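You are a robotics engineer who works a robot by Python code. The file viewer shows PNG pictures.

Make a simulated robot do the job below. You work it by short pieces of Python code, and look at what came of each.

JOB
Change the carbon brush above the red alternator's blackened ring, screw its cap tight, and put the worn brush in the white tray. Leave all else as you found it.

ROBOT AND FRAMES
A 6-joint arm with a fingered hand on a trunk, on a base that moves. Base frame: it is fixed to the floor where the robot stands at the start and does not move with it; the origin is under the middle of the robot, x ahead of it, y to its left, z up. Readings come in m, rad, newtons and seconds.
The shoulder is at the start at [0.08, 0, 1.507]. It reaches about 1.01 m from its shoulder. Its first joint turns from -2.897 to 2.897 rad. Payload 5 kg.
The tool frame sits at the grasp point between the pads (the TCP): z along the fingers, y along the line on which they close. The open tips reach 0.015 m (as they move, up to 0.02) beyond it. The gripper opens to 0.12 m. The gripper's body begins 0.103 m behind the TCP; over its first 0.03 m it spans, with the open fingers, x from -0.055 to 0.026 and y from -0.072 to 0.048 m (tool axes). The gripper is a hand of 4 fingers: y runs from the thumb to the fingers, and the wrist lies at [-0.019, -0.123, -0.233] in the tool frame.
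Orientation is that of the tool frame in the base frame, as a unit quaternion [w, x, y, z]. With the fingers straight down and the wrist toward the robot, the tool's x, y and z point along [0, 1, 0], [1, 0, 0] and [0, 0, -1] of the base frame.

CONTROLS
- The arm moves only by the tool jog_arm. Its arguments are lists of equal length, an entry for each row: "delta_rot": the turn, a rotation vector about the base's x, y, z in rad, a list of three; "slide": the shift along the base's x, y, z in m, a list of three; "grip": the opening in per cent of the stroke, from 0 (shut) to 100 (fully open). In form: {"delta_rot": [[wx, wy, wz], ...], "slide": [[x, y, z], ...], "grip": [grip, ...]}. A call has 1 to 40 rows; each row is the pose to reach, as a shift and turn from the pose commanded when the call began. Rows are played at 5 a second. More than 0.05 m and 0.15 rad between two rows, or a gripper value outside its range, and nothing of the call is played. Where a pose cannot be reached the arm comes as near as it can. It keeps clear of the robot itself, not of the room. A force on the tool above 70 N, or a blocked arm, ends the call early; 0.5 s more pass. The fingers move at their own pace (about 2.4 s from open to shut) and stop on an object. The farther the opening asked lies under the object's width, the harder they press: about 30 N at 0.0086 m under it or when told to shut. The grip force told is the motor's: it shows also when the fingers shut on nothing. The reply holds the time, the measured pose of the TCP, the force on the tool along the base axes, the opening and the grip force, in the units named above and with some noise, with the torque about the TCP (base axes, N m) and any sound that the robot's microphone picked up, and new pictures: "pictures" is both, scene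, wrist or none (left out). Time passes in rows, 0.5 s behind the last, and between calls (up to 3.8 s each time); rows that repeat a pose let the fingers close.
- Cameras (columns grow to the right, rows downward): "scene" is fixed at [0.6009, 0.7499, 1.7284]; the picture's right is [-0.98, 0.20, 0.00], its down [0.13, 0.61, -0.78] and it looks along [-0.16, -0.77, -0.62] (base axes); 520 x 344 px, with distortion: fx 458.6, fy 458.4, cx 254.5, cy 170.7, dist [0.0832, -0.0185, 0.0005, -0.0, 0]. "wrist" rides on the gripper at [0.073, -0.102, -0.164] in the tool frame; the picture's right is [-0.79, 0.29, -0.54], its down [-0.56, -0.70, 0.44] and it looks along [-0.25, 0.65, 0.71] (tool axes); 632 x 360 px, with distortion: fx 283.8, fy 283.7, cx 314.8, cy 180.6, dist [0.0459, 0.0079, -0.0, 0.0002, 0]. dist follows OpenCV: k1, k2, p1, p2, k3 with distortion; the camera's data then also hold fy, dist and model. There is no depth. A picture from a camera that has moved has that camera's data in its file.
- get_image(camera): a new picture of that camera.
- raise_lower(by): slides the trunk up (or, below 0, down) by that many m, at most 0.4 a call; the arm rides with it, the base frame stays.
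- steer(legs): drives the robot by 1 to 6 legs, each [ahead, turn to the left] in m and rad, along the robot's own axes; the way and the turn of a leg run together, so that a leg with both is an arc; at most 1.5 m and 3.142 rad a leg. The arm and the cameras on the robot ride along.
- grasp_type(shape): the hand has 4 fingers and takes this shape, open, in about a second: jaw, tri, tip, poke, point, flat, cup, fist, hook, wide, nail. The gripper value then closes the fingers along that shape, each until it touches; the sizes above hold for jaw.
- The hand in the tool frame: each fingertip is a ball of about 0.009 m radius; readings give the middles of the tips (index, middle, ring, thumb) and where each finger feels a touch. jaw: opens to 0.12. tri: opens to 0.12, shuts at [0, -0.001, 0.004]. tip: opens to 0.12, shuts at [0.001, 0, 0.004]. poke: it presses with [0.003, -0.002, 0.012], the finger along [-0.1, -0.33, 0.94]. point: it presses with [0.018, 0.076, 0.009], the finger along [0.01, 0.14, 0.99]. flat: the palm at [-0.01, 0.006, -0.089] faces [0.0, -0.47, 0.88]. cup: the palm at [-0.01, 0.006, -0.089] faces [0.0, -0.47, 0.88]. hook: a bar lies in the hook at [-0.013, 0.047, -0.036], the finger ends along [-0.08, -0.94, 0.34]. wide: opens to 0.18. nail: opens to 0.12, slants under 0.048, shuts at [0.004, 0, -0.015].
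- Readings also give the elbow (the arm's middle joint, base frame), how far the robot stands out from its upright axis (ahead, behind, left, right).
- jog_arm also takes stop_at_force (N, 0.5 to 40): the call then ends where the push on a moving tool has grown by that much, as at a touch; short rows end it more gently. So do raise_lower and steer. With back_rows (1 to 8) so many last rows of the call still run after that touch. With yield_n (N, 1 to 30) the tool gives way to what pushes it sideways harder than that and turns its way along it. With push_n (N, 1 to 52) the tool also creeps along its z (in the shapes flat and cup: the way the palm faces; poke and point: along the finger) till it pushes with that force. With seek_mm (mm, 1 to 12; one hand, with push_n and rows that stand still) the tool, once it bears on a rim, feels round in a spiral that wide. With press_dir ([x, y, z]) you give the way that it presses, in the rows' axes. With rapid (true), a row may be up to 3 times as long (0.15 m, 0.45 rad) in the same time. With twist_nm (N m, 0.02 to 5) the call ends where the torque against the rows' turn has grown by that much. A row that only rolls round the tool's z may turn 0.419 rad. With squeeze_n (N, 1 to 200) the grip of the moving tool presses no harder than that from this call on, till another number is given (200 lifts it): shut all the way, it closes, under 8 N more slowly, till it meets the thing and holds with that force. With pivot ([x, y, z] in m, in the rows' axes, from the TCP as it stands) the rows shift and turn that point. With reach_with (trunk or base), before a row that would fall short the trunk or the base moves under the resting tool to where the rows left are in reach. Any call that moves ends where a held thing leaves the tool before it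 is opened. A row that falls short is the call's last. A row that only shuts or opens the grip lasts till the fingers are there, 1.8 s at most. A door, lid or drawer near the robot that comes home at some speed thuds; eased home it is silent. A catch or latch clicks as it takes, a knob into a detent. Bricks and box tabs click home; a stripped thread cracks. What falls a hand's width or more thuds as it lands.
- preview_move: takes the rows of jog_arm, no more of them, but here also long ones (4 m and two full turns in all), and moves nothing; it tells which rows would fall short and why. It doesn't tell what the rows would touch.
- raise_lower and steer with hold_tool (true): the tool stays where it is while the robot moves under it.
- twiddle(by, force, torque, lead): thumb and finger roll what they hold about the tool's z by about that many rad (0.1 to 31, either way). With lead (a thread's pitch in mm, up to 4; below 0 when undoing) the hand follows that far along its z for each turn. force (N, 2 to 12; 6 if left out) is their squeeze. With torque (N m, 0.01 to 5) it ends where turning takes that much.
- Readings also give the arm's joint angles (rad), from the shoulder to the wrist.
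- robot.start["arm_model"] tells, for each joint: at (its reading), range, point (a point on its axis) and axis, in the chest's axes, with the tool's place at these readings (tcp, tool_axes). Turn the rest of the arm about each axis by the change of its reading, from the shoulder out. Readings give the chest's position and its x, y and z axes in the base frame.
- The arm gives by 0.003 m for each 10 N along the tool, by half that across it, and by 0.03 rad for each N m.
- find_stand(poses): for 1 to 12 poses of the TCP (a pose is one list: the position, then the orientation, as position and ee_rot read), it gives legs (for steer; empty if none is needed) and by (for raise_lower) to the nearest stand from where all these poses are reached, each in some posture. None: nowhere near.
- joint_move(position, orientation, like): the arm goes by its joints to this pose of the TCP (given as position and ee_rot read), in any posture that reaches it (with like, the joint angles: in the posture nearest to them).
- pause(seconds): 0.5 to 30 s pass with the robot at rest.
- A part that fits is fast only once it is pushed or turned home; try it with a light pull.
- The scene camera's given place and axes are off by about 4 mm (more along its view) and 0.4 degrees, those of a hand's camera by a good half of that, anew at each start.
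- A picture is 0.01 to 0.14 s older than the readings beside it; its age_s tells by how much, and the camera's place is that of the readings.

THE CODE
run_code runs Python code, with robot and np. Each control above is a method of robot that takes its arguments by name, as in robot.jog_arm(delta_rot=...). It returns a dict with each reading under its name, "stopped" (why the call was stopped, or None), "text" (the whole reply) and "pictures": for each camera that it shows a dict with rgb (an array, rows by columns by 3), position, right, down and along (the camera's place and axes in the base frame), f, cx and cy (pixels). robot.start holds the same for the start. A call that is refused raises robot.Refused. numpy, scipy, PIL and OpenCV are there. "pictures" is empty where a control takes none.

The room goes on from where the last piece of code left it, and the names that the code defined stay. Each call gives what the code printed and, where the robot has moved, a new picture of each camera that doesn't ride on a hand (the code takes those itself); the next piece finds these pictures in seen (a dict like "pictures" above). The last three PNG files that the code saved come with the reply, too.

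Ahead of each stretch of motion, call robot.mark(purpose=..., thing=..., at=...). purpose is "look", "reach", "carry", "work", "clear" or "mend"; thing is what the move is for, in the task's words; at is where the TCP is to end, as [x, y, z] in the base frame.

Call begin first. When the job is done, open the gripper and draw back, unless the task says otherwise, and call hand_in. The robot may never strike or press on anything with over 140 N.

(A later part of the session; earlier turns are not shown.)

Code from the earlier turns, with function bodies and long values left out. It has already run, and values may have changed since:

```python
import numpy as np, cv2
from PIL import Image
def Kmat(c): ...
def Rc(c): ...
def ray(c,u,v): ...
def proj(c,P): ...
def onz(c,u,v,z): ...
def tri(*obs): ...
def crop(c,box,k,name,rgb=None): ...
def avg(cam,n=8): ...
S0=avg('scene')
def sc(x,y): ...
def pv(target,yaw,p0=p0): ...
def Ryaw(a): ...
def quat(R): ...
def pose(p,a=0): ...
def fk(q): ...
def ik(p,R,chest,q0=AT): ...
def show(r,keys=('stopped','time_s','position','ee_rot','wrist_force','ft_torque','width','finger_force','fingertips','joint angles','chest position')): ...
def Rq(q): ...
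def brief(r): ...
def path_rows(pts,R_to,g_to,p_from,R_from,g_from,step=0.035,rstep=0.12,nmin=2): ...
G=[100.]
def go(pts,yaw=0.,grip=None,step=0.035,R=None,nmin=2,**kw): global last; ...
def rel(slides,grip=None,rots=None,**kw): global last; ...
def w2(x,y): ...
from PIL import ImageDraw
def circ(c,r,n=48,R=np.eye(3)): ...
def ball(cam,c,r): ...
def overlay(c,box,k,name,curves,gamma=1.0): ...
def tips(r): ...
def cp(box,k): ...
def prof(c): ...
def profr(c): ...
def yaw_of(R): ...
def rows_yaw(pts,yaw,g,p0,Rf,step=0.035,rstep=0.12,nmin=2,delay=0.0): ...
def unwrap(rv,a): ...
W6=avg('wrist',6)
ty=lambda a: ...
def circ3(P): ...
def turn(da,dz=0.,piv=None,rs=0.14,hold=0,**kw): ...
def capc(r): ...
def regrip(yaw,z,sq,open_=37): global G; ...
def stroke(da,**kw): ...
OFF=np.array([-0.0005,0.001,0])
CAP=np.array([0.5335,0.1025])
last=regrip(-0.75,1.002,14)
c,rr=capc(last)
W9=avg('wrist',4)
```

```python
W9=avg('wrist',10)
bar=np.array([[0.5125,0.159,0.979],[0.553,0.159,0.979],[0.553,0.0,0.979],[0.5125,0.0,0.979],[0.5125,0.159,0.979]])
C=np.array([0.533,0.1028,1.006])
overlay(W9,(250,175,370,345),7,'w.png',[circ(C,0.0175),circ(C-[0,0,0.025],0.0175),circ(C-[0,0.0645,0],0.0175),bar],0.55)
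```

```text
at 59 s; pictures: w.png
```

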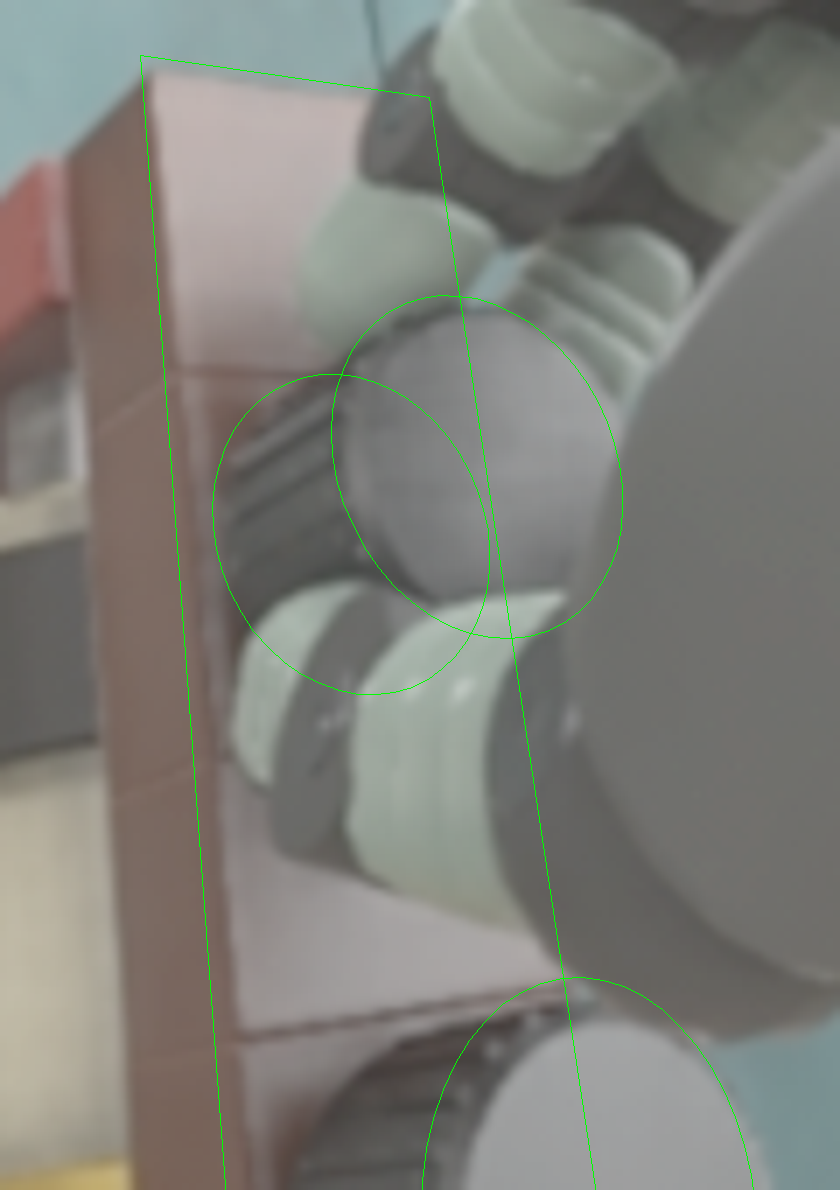

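```python
rel([[0,0,0.002],[0,0,0.004],[0,0,0.006],[0,0,0.008]],stop_at_force=3.5)
W10=avg('wrist',4); crop(W10,(220,150,420,340),5,'w.png')
```

```text
stopped=stopped in row 3: the force on the tool changed by as much as was asked; the commanded pose now lies on the row's line, as far along as the tool got; time_s=60.2; position=[0.529, 0.1036, 1.0019]; ee_rot=[-0.001, 0.258, 0.966, 0.001]; wrist_force=[2.4, -0.7, -3.3]; ft_torque=[0.0, -0.02, 0.02]; width=0.0262; finger_force=14.4
    fingertips: [[0.0119, 0.0185, 0.0053], [-0.013, 0.0256, 0.0044], [-0.033, -0.0058, -0.0779], [-0.0012, -0.0226, 0.0036]]
    touch: [[0.0073, 0.0146, 0.0051], [-0.0101, 0.0193, 0.0055], -, [-0.0023, -0.0149, 0.0032]]
    joint angles: [0.023, 0.494, 0.0, 1.388, 0.559, -1.541, -0.991]
    joints allow a turn about the tool's z of: [3.142, -1.222]
    stopped in row 3: the force on the tool changed by as much as was asked; the commanded pose now lies on the row's line, as far along as the tool got
at 60 s; pictures: scene, w.png
```

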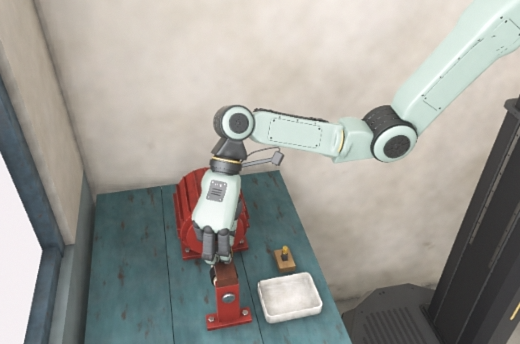

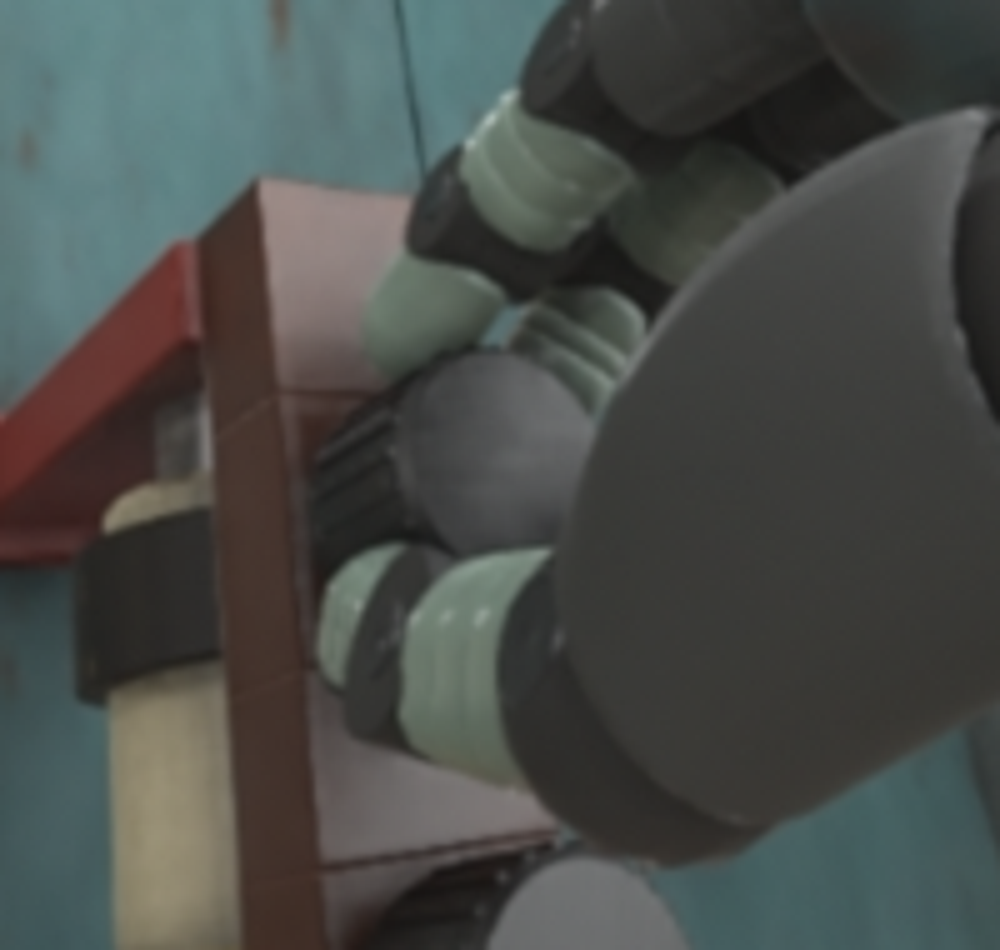

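```python
last=regrip(-0.75,1.002,14)
c,rr=capc(last); print(c,rr,np.array(last['position'])+Rq(last['ee_rot'])@c)
S10=avg('scene',8); print(prof(S0).round(0)); print(prof(S10).round(0)); crop(S10,(190,220,260,280),12,'s.png')
stroke(1.8,push_n=2.5,press_dir=[0,0,1])
W9=avg('wrist',4); crop(W9,(220,150,420,340),5,'w.png')
```

```text
stopped=None; time_s=65.2; position=[0.5318, 0.1024, 1.0061]; ee_rot=[0.004, 0.917, 0.398, 0.001]; wrist_force=[-0.4, -0.2, 0.2]; ft_torque=[0.0, 0.01, 0.0]; width=0.0317; finger_force=8.3
    mean force: [0.11, -0.34, 0.35]
    fingertips: [[0.0114, 0.026, 0.0046], [-0.0124, 0.0242, 0.0046], [-0.0327, -0.0088, -0.0681], [0.0, -0.0226, 0.0033]]
    touch: [[0.0077, 0.0183, 0.0032], [-0.0077, 0.0174, 0.0042], -, [0.0005, -0.0152, 0.0027]]
    joint angles: [-0.332, 0.424, 0.0, 1.506, -0.567, -1.583, 0.974]
    joints allow a turn about the tool's z of: [1.396, -2.967]
[0.0009 0.0022 0.    ] 0.01743994192547425 [0.5341 0.1015 1.0061]
[ 77.  77.  77.  76.  76.  76.  74.  84. 119.  89.  61.  53.  51.  49.
  47.  45.  46.  58.  75.  80.  83.  83.]
[63. 63. 64. 64. 64. 64. 65. 88. 97. 70. 56. 51. 51. 51. 50. 49. 52. 60.
 64. 68. 72. 76.]
stopped=None; time_s=68.7; position=[0.5329, 0.0984, 1.0084]; ee_rot=[0.0, 0.261, 0.965, 0.002]; wrist_force=[0.4, 0.9, -3.5]; ft_torque=[-0.01, 0.01, -0.02]; width=0.0289; finger_force=14.2
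    fingertips: [[0.0111, 0.026, 0.0039], [-0.0108, 0.0243, 0.0048], [-0.0332, -0.0044, -0.0774], [0.0, -0.0226, 0.0033]]
    touch: [[0.0074, 0.019, 0.0053], [-0.0084, 0.0177, 0.0037], -, [-0.0001, -0.0144, 0.0045]]
    joint angles: [0.03, 0.508, 0.0, 1.375, 0.56, -1.543, -0.991]
    joints allow a turn about the tool's z of: [3.142, -1.047]
cap at [0.5337 0.1013 1.0084] [0.0008 0.0029 0.    ] 0.017368978478767425 yaw 1.0425034874034838
at 69 s; pictures: scene, s.png, w.png
```

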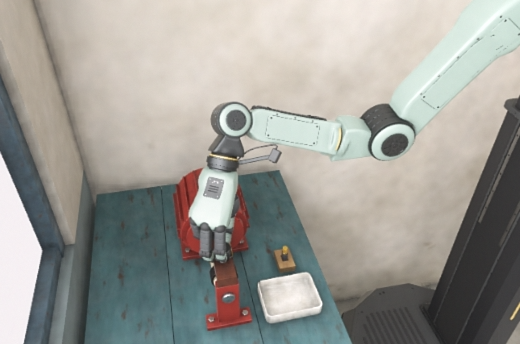

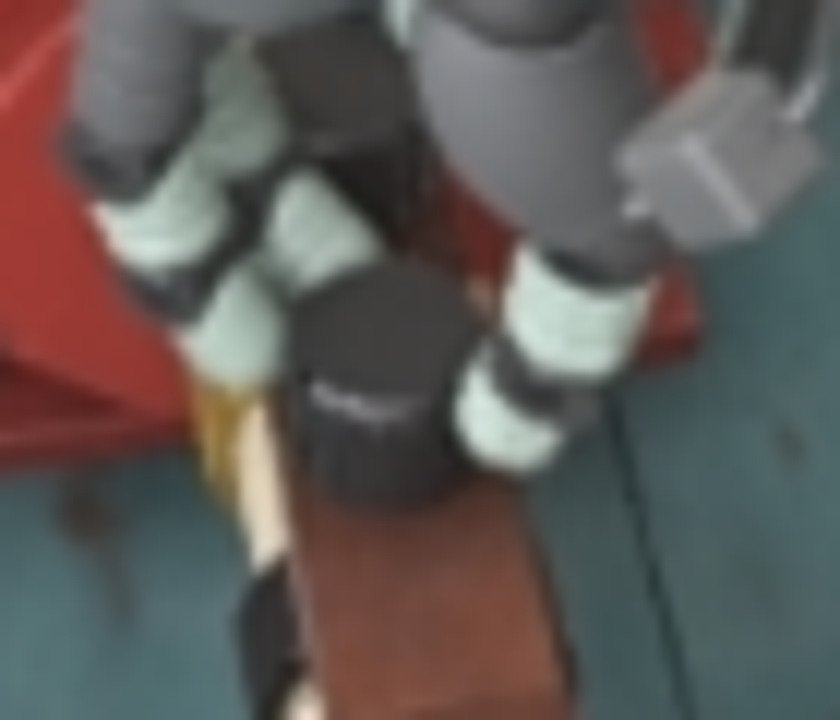

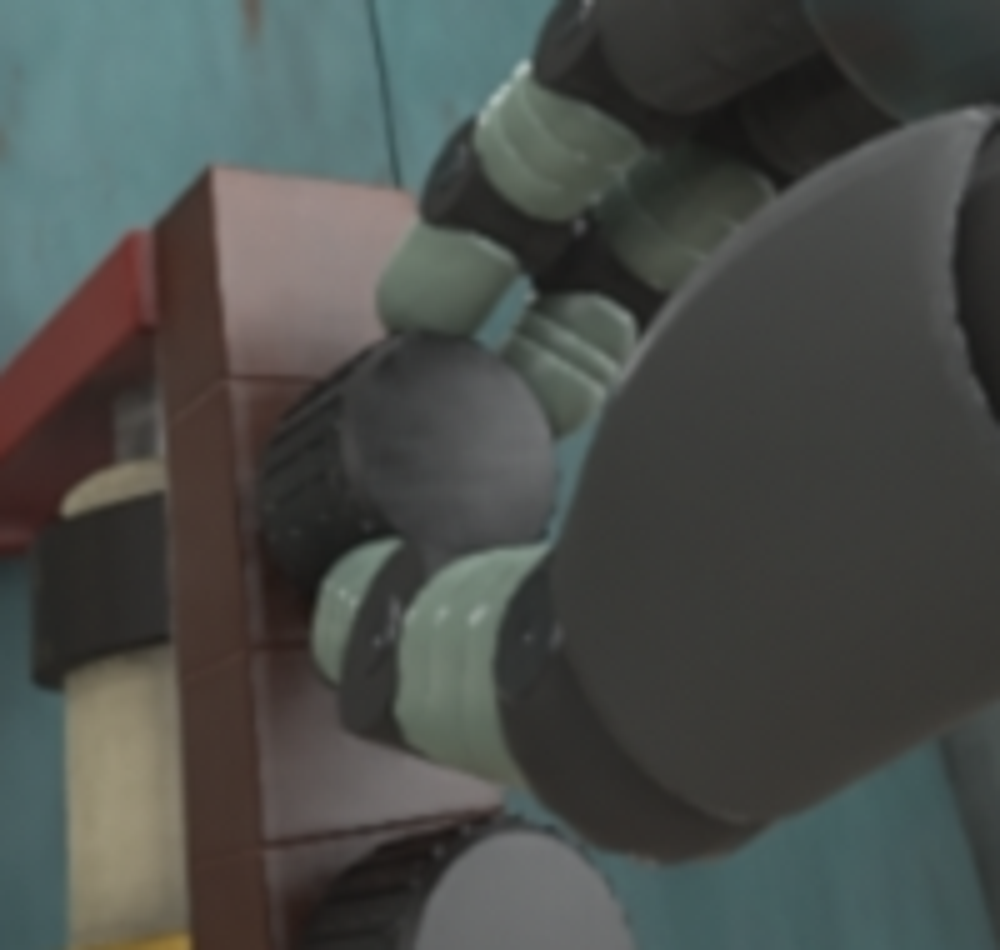

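```python
last=regrip(-0.75,1.0015,14)
c,rr=capc(last); print(c,rr,np.array(last['position'])+Rq(last['ee_rot'])@c)
S10=avg('scene',8); print(prof(S10).round(0)); crop(S10,(190,220,260,280),12,'s.png')
stroke(1.8,push_n=2.5,press_dir=[0,0,1])
W9=avg('wrist',4); crop(W9,(220,150,420,340),5,'w.png')
```

```text
stopped=None; time_s=73.3; position=[0.5335, 0.1035, 1.0036]; ee_rot=[0.005, 0.916, 0.402, 0.003]; wrist_force=[2.9, 0.1, -0.1]; ft_torque=[-0.08, -0.05, 0.01]; width=0.0279; finger_force=14.2
    mean force: [0.88, -0.67, -0.15]
    fingertips: [[0.0122, 0.0216, 0.0049], [-0.0108, 0.0243, 0.0048], [-0.0325, -0.0078, -0.0728], [-0.0001, -0.0236, 0.0027]]
    touch: [[0.0082, 0.0164, 0.0048], [-0.0093, 0.018, 0.0043], -, [0.0001, -0.0174, 0.0033]]
    joint angles: [-0.332, 0.428, 0.0, 1.492, -0.567, -1.567, 0.974]
    joints allow a turn about the tool's z of: [1.396, -2.793]
[-0.002  0.001  0.   ] 0.01850500240659288 [0.5328 0.1013 1.0036]
[ 61.  61.  61.  62.  62.  60.  67. 109.  93.  60.  51.  50.  49.  48.
  46.  47.  49.  60.  63.  66.  71.  74.]
stopped=None; time_s=76.7; position=[0.5307, 0.102, 1.0045]; ee_rot=[-0.002, 0.253, 0.967, 0.001]; wrist_force=[2.5, -0.1, -3.5]; ft_torque=[0.01, -0.09, -0.01]; width=0.0262; finger_force=13.4
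    fingertips: [[0.0107, 0.0205, 0.0051], [-0.0108, 0.0243, 0.0048], [-0.0328, -0.005, -0.0779], [-0.0001, -0.0236, 0.0027]]
    touch: [[0.0065, 0.0157, 0.0049], [-0.009, 0.0176, 0.0051], -, [-0.0008, -0.0171, 0.0031]]
    joint angles: [0.026, 0.504, 0.0, 1.372, 0.564, -1.543, -1.002]
    joints allow a turn about the tool's z of: [3.142, -1.047]
cap at [0.5338 0.101  1.0045] [-0.0032  0.0006  0.    ] 0.01791209277167652 yaw 1.059000509137682
at 77 s; pictures: scene, s.png, w.png
```

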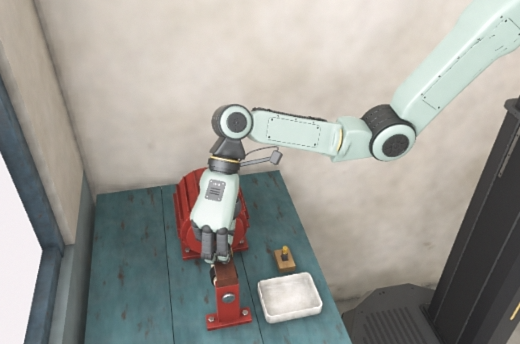

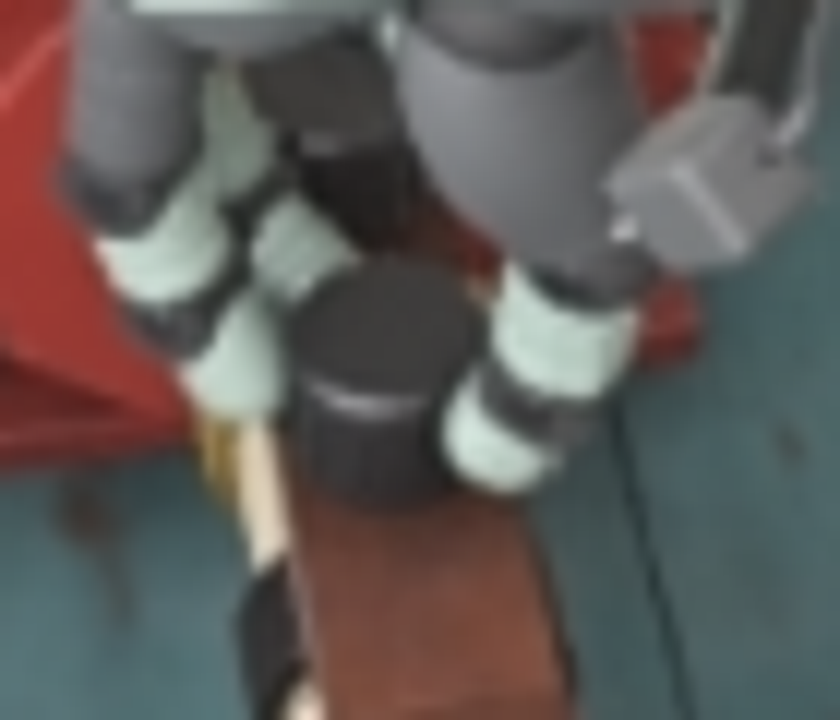

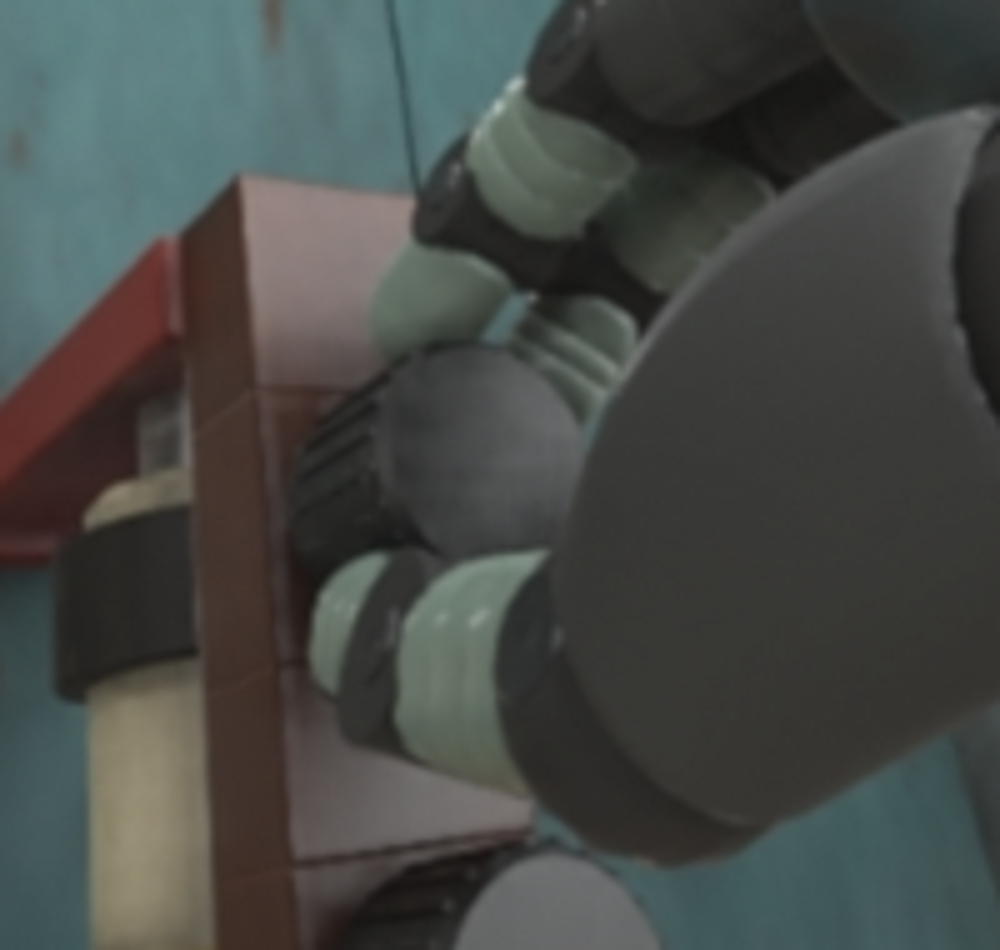

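```python
CAP=np.array([0.5335,0.102])
last=regrip(-0.75,1.0015,14)
c,rr=capc(last); print(c,rr,np.array(last['position'])+Rq(last['ee_rot'])@c)
S10=avg('scene',8); print(prof(S10).round(0)); crop(S10,(190,220,260,280),12,'s.png')
stroke(1.8,push_n=2.5,press_dir=[0,0,1])
W9=avg('wrist',4); crop(W9,(220,150,420,340),5,'w.png')
```

```text
stopped=None; time_s=81.5; position=[0.534, 0.1035, 1.0028]; ee_rot=[0.003, 0.918, 0.395, 0.003]; wrist_force=[0.1, -0.1, 1.0]; ft_torque=[0.0, 0.0, -0.03]; width=0.0272; finger_force=9.2
    mean force: [0.16, -0.23, 0.0]
    fingertips: [[0.0128, 0.0231, 0.0055], [-0.0115, 0.0236, 0.0057], [-0.0332, -0.0081, -0.0681], [0.0, -0.0239, 0.004]]
    touch: [[0.0085, 0.0157, 0.0057], [-0.0094, 0.0168, 0.0055], -, [-0.0001, -0.0171, 0.0037]]
    joint angles: [-0.33, 0.428, 0.0, 1.492, -0.565, -1.576, 0.983]
    joints allow a turn about the tool's z of: [1.396, -2.793]
[-0.0014  0.0008  0.    ] 0.01791597772572416 [0.5336 0.102  1.0028]
[ 61.  62.  62.  62.  62.  60.  69. 118.  88.  58.  55.  53.  52.  51.
  50.  50.  54.  62.  65.  69.  73.  76.]
stopped=None; time_s=84.8; position=[0.5325, 0.1001, 1.0039]; ee_rot=[0.0, 0.259, 0.966, 0.003]; wrist_force=[2.5, -1.5, -2.3]; ft_torque=[-0.01, 0.01, -0.03]; width=0.0271; finger_force=13.8
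    fingertips: [[0.0128, 0.0231, 0.0055], [-0.012, 0.0234, 0.0051], [-0.0338, -0.005, -0.078], [-0.0005, -0.0246, 0.0044]]
    touch: [[0.0067, 0.0172, 0.0054], [-0.009, 0.017, 0.0046], -, [-0.001, -0.0161, 0.0034]]
    joint angles: [0.028, 0.503, 0.0, 1.374, 0.562, -1.534, -0.995]
    joints allow a turn about the tool's z of: [3.142, -1.047]
cap at [0.534  0.1009 1.0039] [-0.001   0.0014  0.    ] 0.017528833674636847 yaw 1.0468864051842934
at 85 s; pictures: scene, s.png, w.png
```

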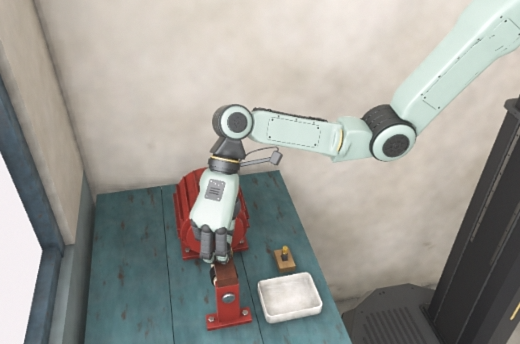

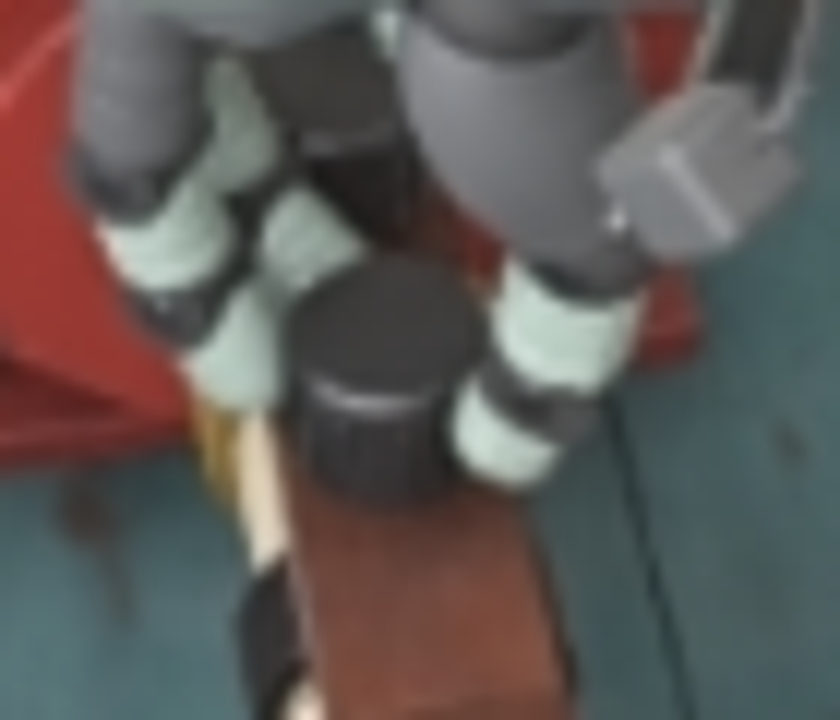

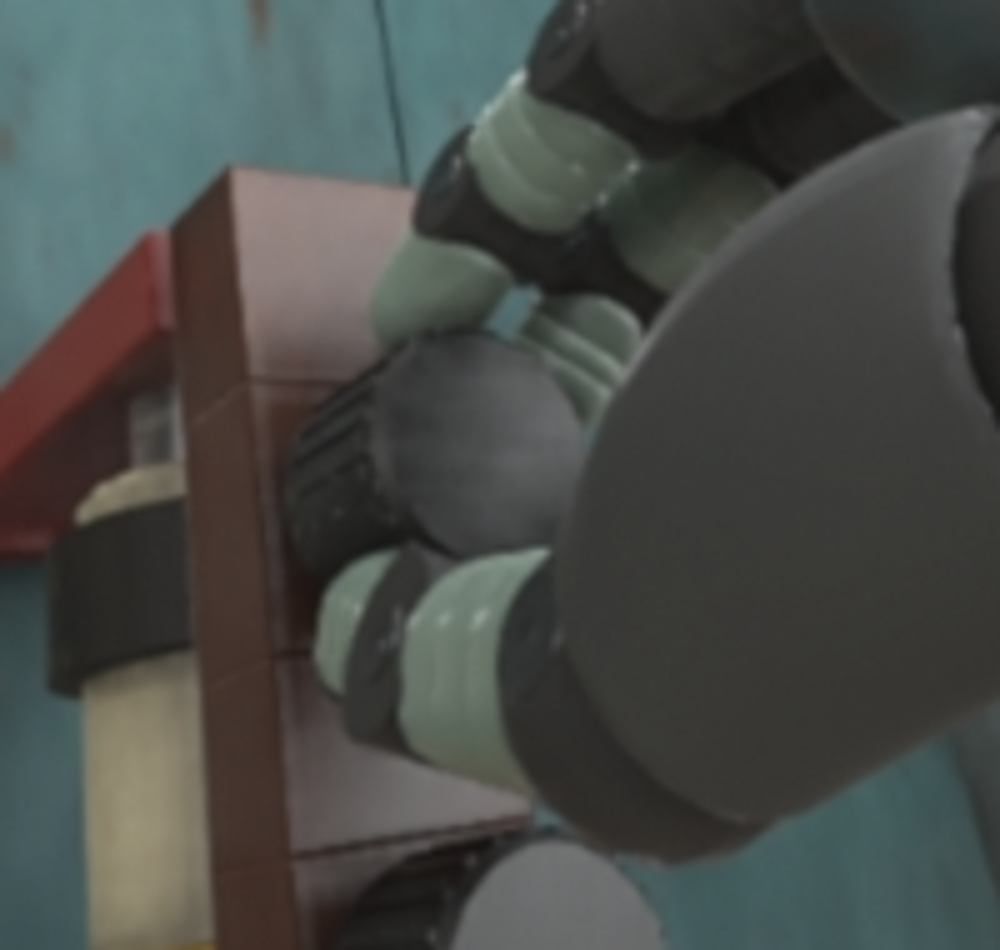

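```python
total=10.8
for i in range(2):
    last=regrip(-0.75,1.002,14)
    c,rr=capc(last); z0=last['position'][2]
    S10=avg('scene',8); print(prof(S10).round(0))
    stroke(1.8,push_n=2.5,press_dir=[0,0,1]); total+=1.8
    if last['stopped'] or last['position'][2]-z0>0.004 or last['wrist_force'][2]>-1.0: break
print(total)
W9=avg('wrist',4); crop(W9,(220,150,420,340),5,'w.png')
```

```text
stopped=None; time_s=89.9; position=[0.5315, 0.1035, 1.0026]; ee_rot=[0.002, 0.917, 0.398, 0.004]; wrist_force=[0.9, -1.0, -0.6]; ft_torque=[-0.02, -0.05, 0.04]; width=0.0307; finger_force=14.4
    mean force: [0.67, -0.78, 0.1]
    fingertips: [[0.0118, 0.0232, 0.0048], [-0.0112, 0.0252, 0.0037], [-0.0332, -0.0069, -0.0734], [0.0001, -0.0218, 0.0033]]
    touch: [[0.0082, 0.0192, 0.0048], [-0.0091, 0.0189, 0.004], -, [0.0004, -0.0153, 0.0027]]
    joint angles: [-0.333, 0.422, 0.0, 1.497, -0.564, -1.573, 0.981]
    joints allow a turn about the tool's z of: [1.396, -2.967]
[ 61.  62.  62.  62.  62.  60.  73. 122.  77.  55.  53.  52.  51.  50.
  47.  48.  54.  59.  63.  67.  72.  75.]
stopped=None; time_s=93.3; position=[0.5325, 0.0997, 1.0038]; ee_rot=[0.0, 0.257, 0.966, 0.002]; wrist_force=[-1.2, 1.0, -1.3]; ft_torque=[0.03, 0.0, -0.06]; width=0.0288; finger_force=13.8
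    fingertips: [[0.0108, 0.0236, 0.005], [-0.0115, 0.0239, 0.0037], [-0.0328, -0.0047, -0.0777], [-0.0004, -0.0226, 0.0029]]
    touch: [[0.0081, 0.0185, 0.0051], [-0.0079, 0.0174, 0.0039], -, [0.0005, -0.0149, 0.0035]]
    joint angles: [0.03, 0.506, 0.0, 1.368, 0.564, -1.538, -1.004]
    joints allow a turn about the tool's z of: [3.142, -1.047]
cap at [0.5327 0.1025 1.0038] [0.0012 0.0025 0.    ] 0.017426764058890962 yaw 1.0507514864618204
stopped=None; time_s=98.2; position=[0.532, 0.1024, 1.0036]; ee_rot=[0.0, 0.917, 0.399, 0.004]; wrist_force=[1.2, -1.7, -1.0]; ft_torque=[0.0, -0.01, -0.02]; width=0.0289; finger_force=12.8
    mean force: [0.47, -0.49, -0.03]
    fingertips: [[0.0111, 0.0231, 0.0047], [-0.0112, 0.0235, 0.0055], [-0.0331, -0.0078, -0.0713], [0.0005, -0.0236, 0.0039]]
    touch: [[0.0074, 0.017, 0.004], [-0.008, 0.0167, 0.0051], -, [0.0003, -0.017, 0.0033]]
    joint angles: [-0.328, 0.424, 0.0, 1.499, -0.56, -1.573, 0.974]
    joints allow a turn about the tool's z of: [1.396, -2.967]
[ 62.  63.  63.  63.  62.  63.  86. 116.  69.  58.  52.  51.  49.  48.
  48.  49.  55.  59.  62.  66.  72.  75.]
stopped=None; time_s=100.5; position=[0.532, 0.1021, 1.0047]; ee_rot=[0.0, 0.256, 0.967, 0.003]; wrist_force=[2.4, -2.2, -1.0]; ft_torque=[-0.05, 0.02, -0.06]; width=0.0262; finger_force=14.1
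    fingertips: [[0.0114, 0.0222, 0.0044], [-0.0122, 0.0217, 0.0048], [-0.0327, -0.0046, -0.0778], [0.0001, -0.0251, 0.0043]]
    touch: [[0.0073, 0.0157, 0.0036], [-0.0096, 0.0152, 0.0051], -, [-0.0004, -0.0172, 0.0045]]
    joint angles: [0.026, 0.51, 0.0, 1.365, 0.565, -1.538, -1.0]
    joints allow a turn about the tool's z of: [3.142, -1.047]
cap at [0.5327 0.1019 1.0047] [-0.0007  0.0002  0.    ] 0.01742371932549699 yaw 1.0531976956160811
14.400000000000002
at 101 s; pictures: scene, w.png
```

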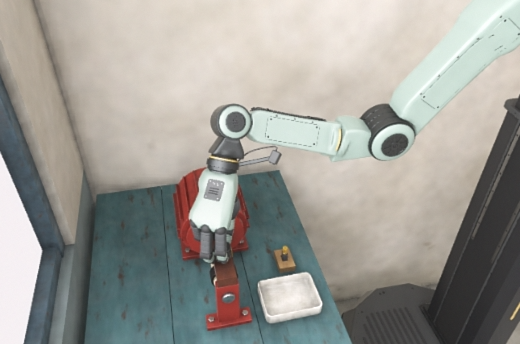

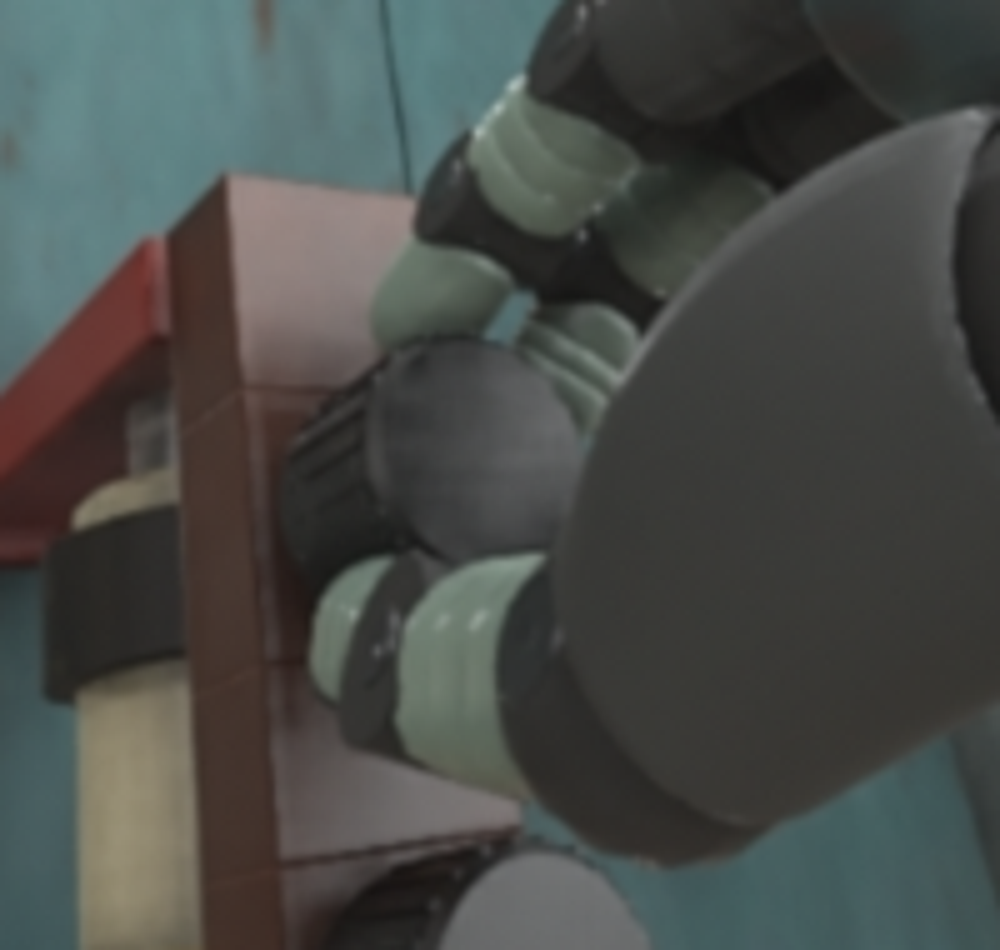

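```python
for i in range(1):
    last=regrip(-0.75,1.003,14)
    c,rr=capc(last); z0=last['position'][2]
    S10=avg('scene',8); print(prof(S10).round(0))
    stroke(1.8,push_n=3.0,press_dir=[0,0,1]); total+=1.8
print(total)
W9=avg('wrist',4); crop(W9,(220,150,420,340),5,'w.png')
```

```text
stopped=None; time_s=105.7; position=[0.5334, 0.1043, 1.0037]; ee_rot=[0.003, 0.918, 0.397, 0.003]; wrist_force=[0.8, -1.3, 0.3]; ft_torque=[-0.05, -0.04, 0.03]; width=0.027; finger_force=11.3
    mean force: [0.42, -0.63, 0.02]
    fingertips: [[0.0114, 0.0222, 0.0044], [-0.011, 0.0244, 0.0047], [-0.033, -0.0083, -0.0719], [0.0, -0.0241, 0.0031]]
    touch: [[0.0081, 0.0152, 0.0047], [-0.007, 0.0176, 0.0051], -, [0.0004, -0.0168, 0.0032]]
    joint angles: [-0.332, 0.428, 0.0, 1.494, -0.567, -1.573, 0.981]
    joints allow a turn about the tool's z of: [1.396, -2.967]
[ 61.  62.  62.  62.  61.  64.  95. 107.  67.  61.  54.  53.  52.  51.
  50.  50.  56.  59.  62.  66.  72.  75.]
stopped=None; time_s=109.1; position=[0.5321, 0.1017, 1.005]; ee_rot=[0.001, 0.259, 0.966, 0.002]; wrist_force=[2.3, -1.4, -2.2]; ft_torque=[0.04, 0.0, -0.03]; width=0.0251; finger_force=14.3
    fingertips: [[0.0119, 0.0212, 0.0043], [-0.0115, 0.0233, 0.0049], [-0.0329, -0.0046, -0.0778], [0.0011, -0.0238, 0.0043]]
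    touch: [[0.0091, 0.016, 0.0051], [-0.0095, 0.0179, 0.0051], -, [0.0004, -0.0172, 0.004]]
    joint angles: [0.024, 0.503, 0.0, 1.381, 0.56, -1.539, -0.993]
    joints allow a turn about the tool's z of: [3.142, -1.047]
cap at [0.5342 0.1018 1.005 ] [-0.0018  0.0011  0.    ] 0.018454505049894106 yaw 1.0468864051842934
16.200000000000003
at 109 s; pictures: scene, w.png
```

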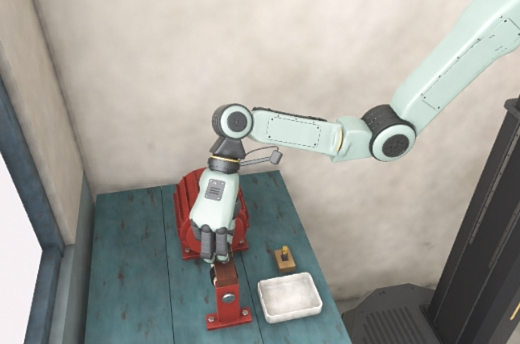

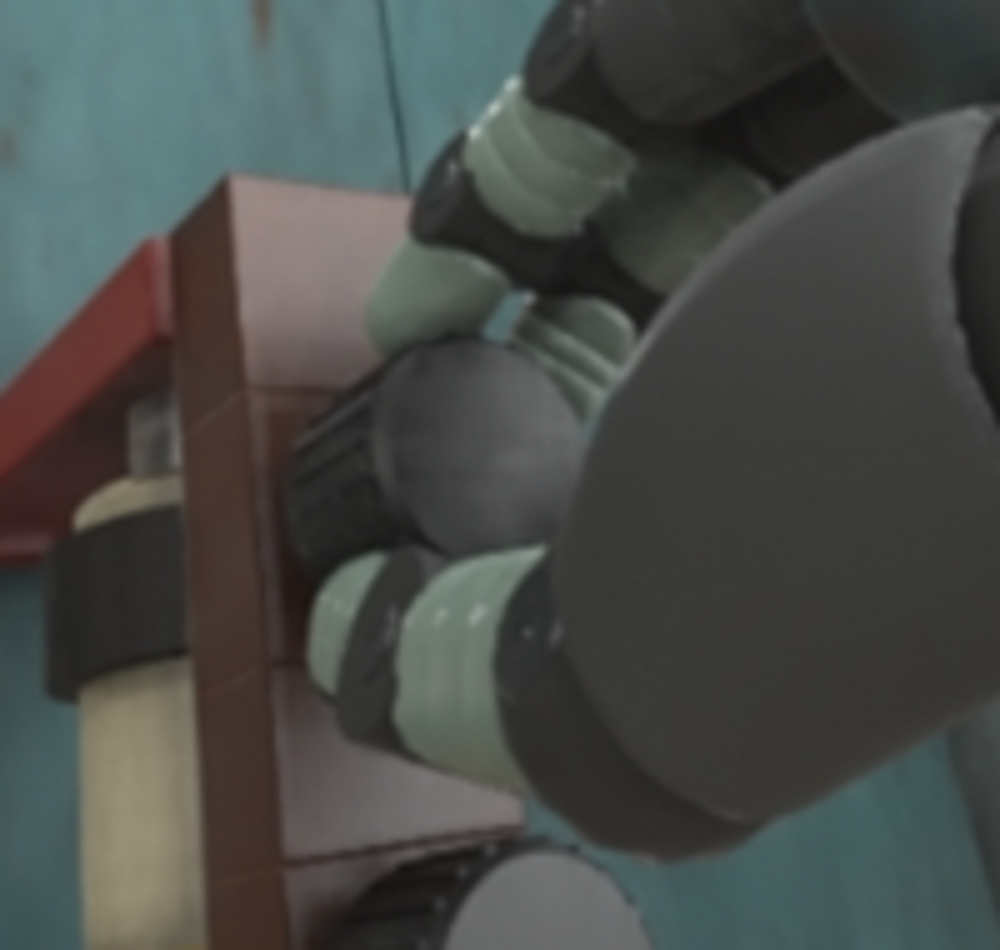

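```python
for i in range(2):
    last=regrip(-0.75,1.0035,14)
    c,rr=capc(last); z0=last['position'][2]
    S10=avg('scene',8); print(prof(S10).round(0))
    stroke(1.8,push_n=3.0,press_dir=[0,0,1]); total+=1.8
    if last['stopped'] or last['position'][2]-z0>0.004 or last['wrist_force'][2]>-0.8: break
print(total)
W9=avg('wrist',4); crop(W9,(220,150,420,340),5,'w.png')
```

```text
stopped=None; time_s=114.4; position=[0.5323, 0.1024, 1.0055]; ee_rot=[0.002, 0.917, 0.398, 0.004]; wrist_force=[1.4, -2.4, 0.0]; ft_torque=[-0.02, -0.03, -0.03]; width=0.0282; finger_force=13.8
    mean force: [0.78, -0.84, 0.03]
    fingertips: [[0.012, 0.0242, 0.0049], [-0.0121, 0.0238, 0.0045], [-0.0325, -0.009, -0.0716], [0.0002, -0.0237, 0.003]]
    touch: [[0.0093, 0.0185, 0.005], [-0.0084, 0.0183, 0.0052], -, [-0.0001, -0.0165, 0.0031]]
    joint angles: [-0.33, 0.424, 0.0, 1.504, -0.562, -1.58, 0.977]
    joints allow a turn about the tool's z of: [1.396, -2.967]
[ 62.  62.  63.  62.  61.  67. 106.  95.  58.  51.  51.  52.  51.  50.
  49.  53.  62.  59.  62.  67.  73.  76.]
stopped=None; time_s=117.8; position=[0.5343, 0.0998, 1.0074]; ee_rot=[-0.003, 0.257, 0.966, 0.001]; wrist_force=[2.2, 0.8, -3.0]; ft_torque=[-0.01, 0.01, -0.02]; width=0.0288; finger_force=13.9
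    fingertips: [[0.0111, 0.0228, 0.0051], [-0.0111, 0.0228, 0.0044], [-0.0331, -0.0046, -0.0782], [-0.0003, -0.024, 0.0031]]
    touch: [[0.0081, 0.0168, 0.005], [-0.0081, 0.0174, 0.005], -, [-0.0003, -0.0173, 0.0036]]
    joint angles: [0.028, 0.51, 0.0, 1.37, 0.562, -1.543, -0.995]
    joints allow a turn about the tool's z of: [3.142, -1.047]
cap at [0.5352 0.1002 1.0074] [-0.0006  0.0009  0.    ] 0.018161382739566266 yaw 1.0507514864618204
stopped=None; time_s=122.7; position=[0.5311, 0.1022, 1.0043]; ee_rot=[0.002, 0.918, 0.397, 0.002]; wrist_force=[0.6, -0.8, -0.4]; ft_torque=[0.01, -0.03, 0.01]; width=0.0297; finger_force=9.7
    mean force: [0.13, -0.24, -0.01]
    fingertips: [[0.012, 0.0247, 0.0059], [-0.0107, 0.0237, 0.0052], [-0.0334, -0.0077, -0.0719], [-0.0004, -0.0233, 0.0033]]
    touch: [[0.0088, 0.018, 0.0054], [-0.0077, 0.0187, 0.0044], -, [0.0, -0.0162, 0.0031]]
    joint angles: [-0.33, 0.426, 0.0, 1.497, -0.562, -1.58, 0.979]
    joints allow a turn about the tool's z of: [1.396, -2.967]
[ 61.  61.  62.  61.  60.  68. 103.  77.  57.  53.  53.  52.  51.  50.
  50.  65.  62.  59.  62.  67.  73.  76.]
stopped=None; time_s=126.2; position=[0.533, 0.0996, 1.0122]; ee_rot=[-0.001, 0.26, 0.966, 0.0]; wrist_force=[-0.6, 0.2, -0.2]; ft_torque=[-0.01, -0.03, 0.0]; width=0.0288; finger_force=9.8
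    fingertips: [[0.0106, 0.024, 0.0046], [-0.0107, 0.0237, 0.0052], [-0.0321, -0.0054, -0.0784], [-0.0004, -0.0233, 0.0033]]
    touch: [[0.0085, 0.0183, 0.0048], [-0.0084, 0.0182, 0.0047], -, [0.0, -0.016, 0.0031]]
    joint angles: [0.028, 0.511, 0.0, 1.386, 0.56, -1.557, -0.983]
    joints allow a turn about the tool's z of: [3.142, -1.047]
cap at [0.534  0.1015 1.0122] [0.0001 0.0022 0.    ] 0.01816781329129227 yaw 1.0449553635812847
19.800000000000004
at 126 s; pictures: scene, w.png
```

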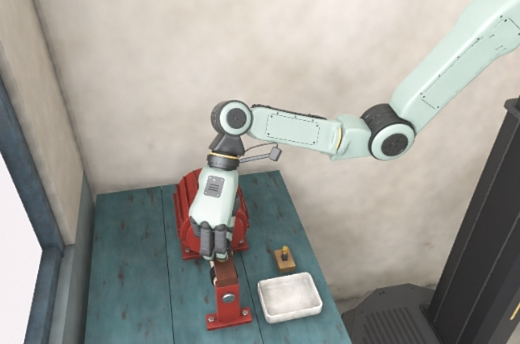

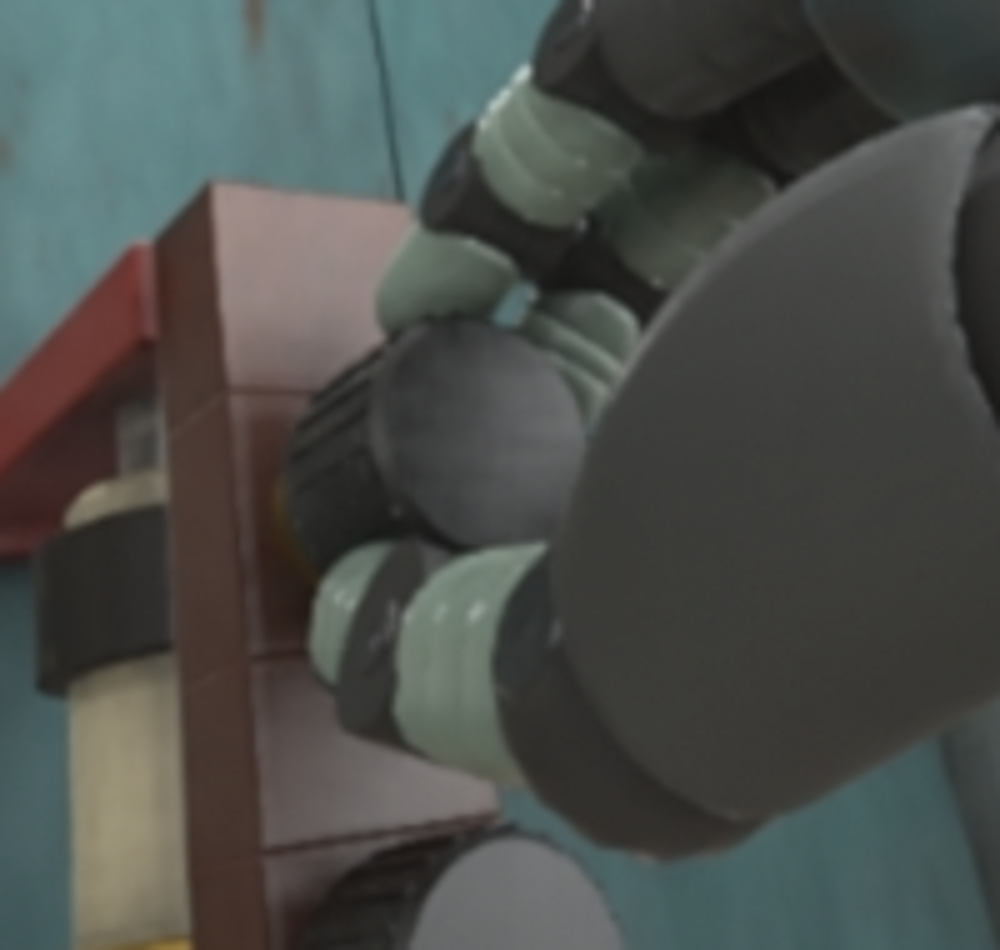

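```python
def ortho(c,z,xr,yr,res):
    xs=np.arange(xr[1],xr[0],-res);ys=np.arange(yr[1],yr[0],-res)
    X,Y=np.meshgrid(xs,ys,indexing='ij');P=np.c_[X.ravel(),Y.ravel(),np.full(X.size,z)]
    uv=proj(c,P).reshape(X.shape+(2,)).astype(np.float32)
    bad=((P-c['position'])@c['along']<0.02).reshape(X.shape); uv[bad]=-10
    return cv2.remap(c['rgb'],uv[...,0],uv[...,1],cv2.INTER_CUBIC)
im=Image.fromarray(ortho(W6,0.822,(0.25,0.7),(-0.1,0.6),0.0006));d=ImageDraw.Draw(im)
for x in np.arange(0.3,0.7,0.1): d.line([0,(0.7-x)/0.0006,2000,(0.7-x)/0.0006],fill=(255,255,0)); d.text((2,(0.7-x)/0.0006),f'x{x:.1f}')
for y in np.arange(0,0.6,0.1): d.line([(0.6-y)/0.0006,0,(0.6-y)/0.0006,2000],fill=(255,255,0)); d.text(((0.6-y)/0.0006+2,2),f'y{y:.1f}')
im.save('o.png')
p=np.array(last['position'])
rows=rows_yaw([p+[0,0,0.05],[0.47,0.245,1.04],[0.46,0.25,0.86]],0.4,0,p,Rq(last['ee_rot']),delay=0.15)
print(len(rows['grip']),robot.preview_move(**rows)['text'])
```

```text
14 every row is in reach
fingertips at the last pose, as now bent (base frame): [[0.477, 0.27, 0.855], [0.485, 0.25, 0.855], [0.467, 0.218, 0.938], [0.438, 0.242, 0.857]]
at 126 s; pictures: scene, o.png
```

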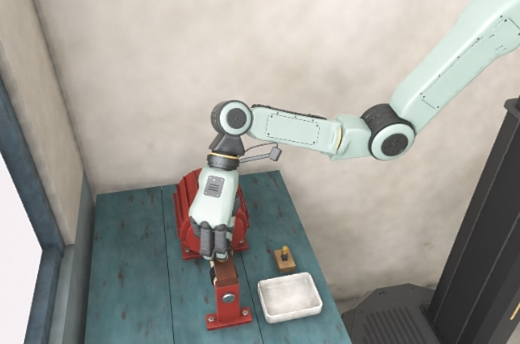

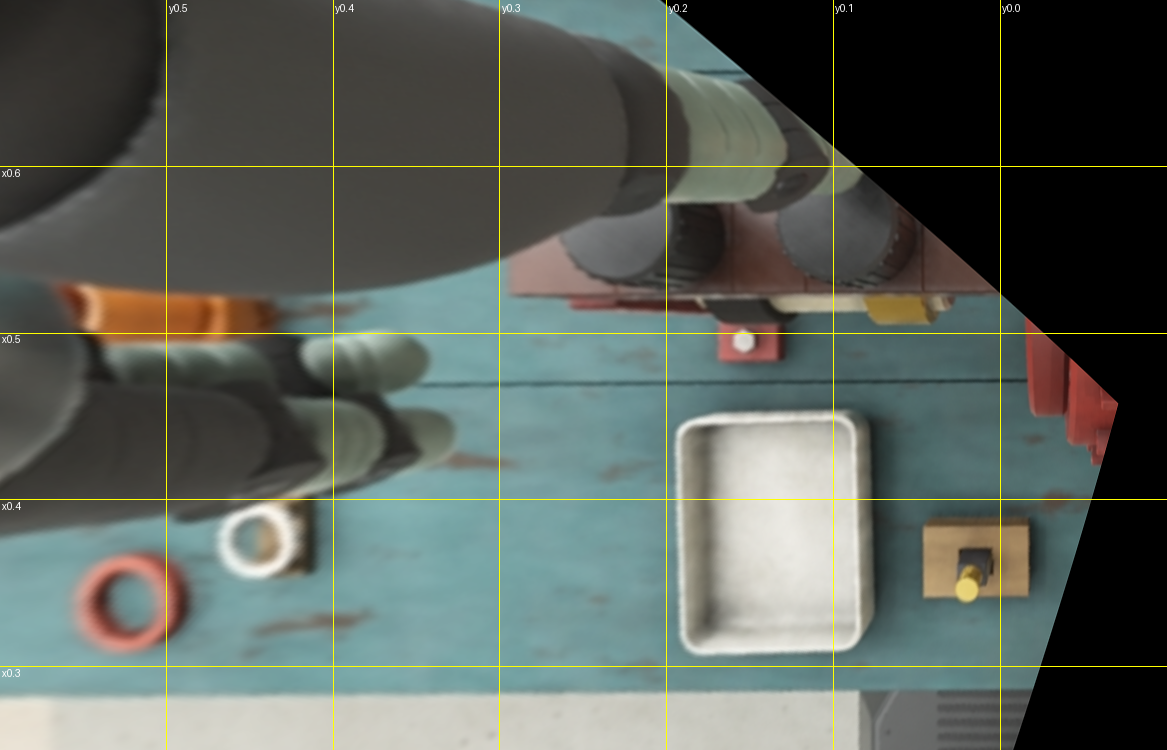

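```python
def go(pts,yaw=0.,grip=None,step=0.035,nmin=2,delay=0.,hold=0,rstep=0.12,**kw):
    global last
    if np.ndim(pts)==1: pts=[pts]
    g=G[0] if grip is None else grip
    rows=rows_yaw(pts,yaw,g,np.array(last['position']),Rq(last['ee_rot']),step,rstep,nmin=nmin,delay=delay)
    for k in rows: rows[k]=rows[k]+[rows[k][-1]]*hold
    last=robot.jog_arm(**rows,**kw);G[0]=g;brief(last);return last
robot.mark(purpose='carry',thing='cap',at=[0.44,0.245,0.841])
p=np.array(last['position'])
go([p+[0,0,0.04],[0.515,0.135,1.062]],yaw=0.8,step=0.016,delay=0.5)
W11=avg('wrist',8); S11=avg('scene',8); crop(W11,(0,0,632,360),2,'w.png'); crop(S11,(180,190,270,290),9,'s.png')
```

```text
stopped=None; time_s=128.2; position=[0.5145, 0.1341, 1.0622]; ee_rot=[0.001, 0.373, 0.928, 0.006]; wrist_force=[0.1, 0.2, -1.1]; ft_torque=[0.02, -0.01, 0.03]; width=0.0295; finger_force=9.6
    fingertips: [[0.0116, 0.024, 0.0032], [-0.0107, 0.0237, 0.0032], [-0.0321, -0.0054, -0.0784], [-0.0004, -0.0233, 0.0033]]
    touch: [[0.0086, 0.0177, 0.0039], [-0.0073, 0.0185, 0.0042], -, [-0.0001, -0.0162, 0.0027]]
    joint angles: [-0.061, 0.44, 0.0, 1.656, 0.429, -1.581, -0.627]
    joints allow a turn about the tool's z of: [2.094, -1.222]
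at 128 s; pictures: scene, w.png, s.png
```

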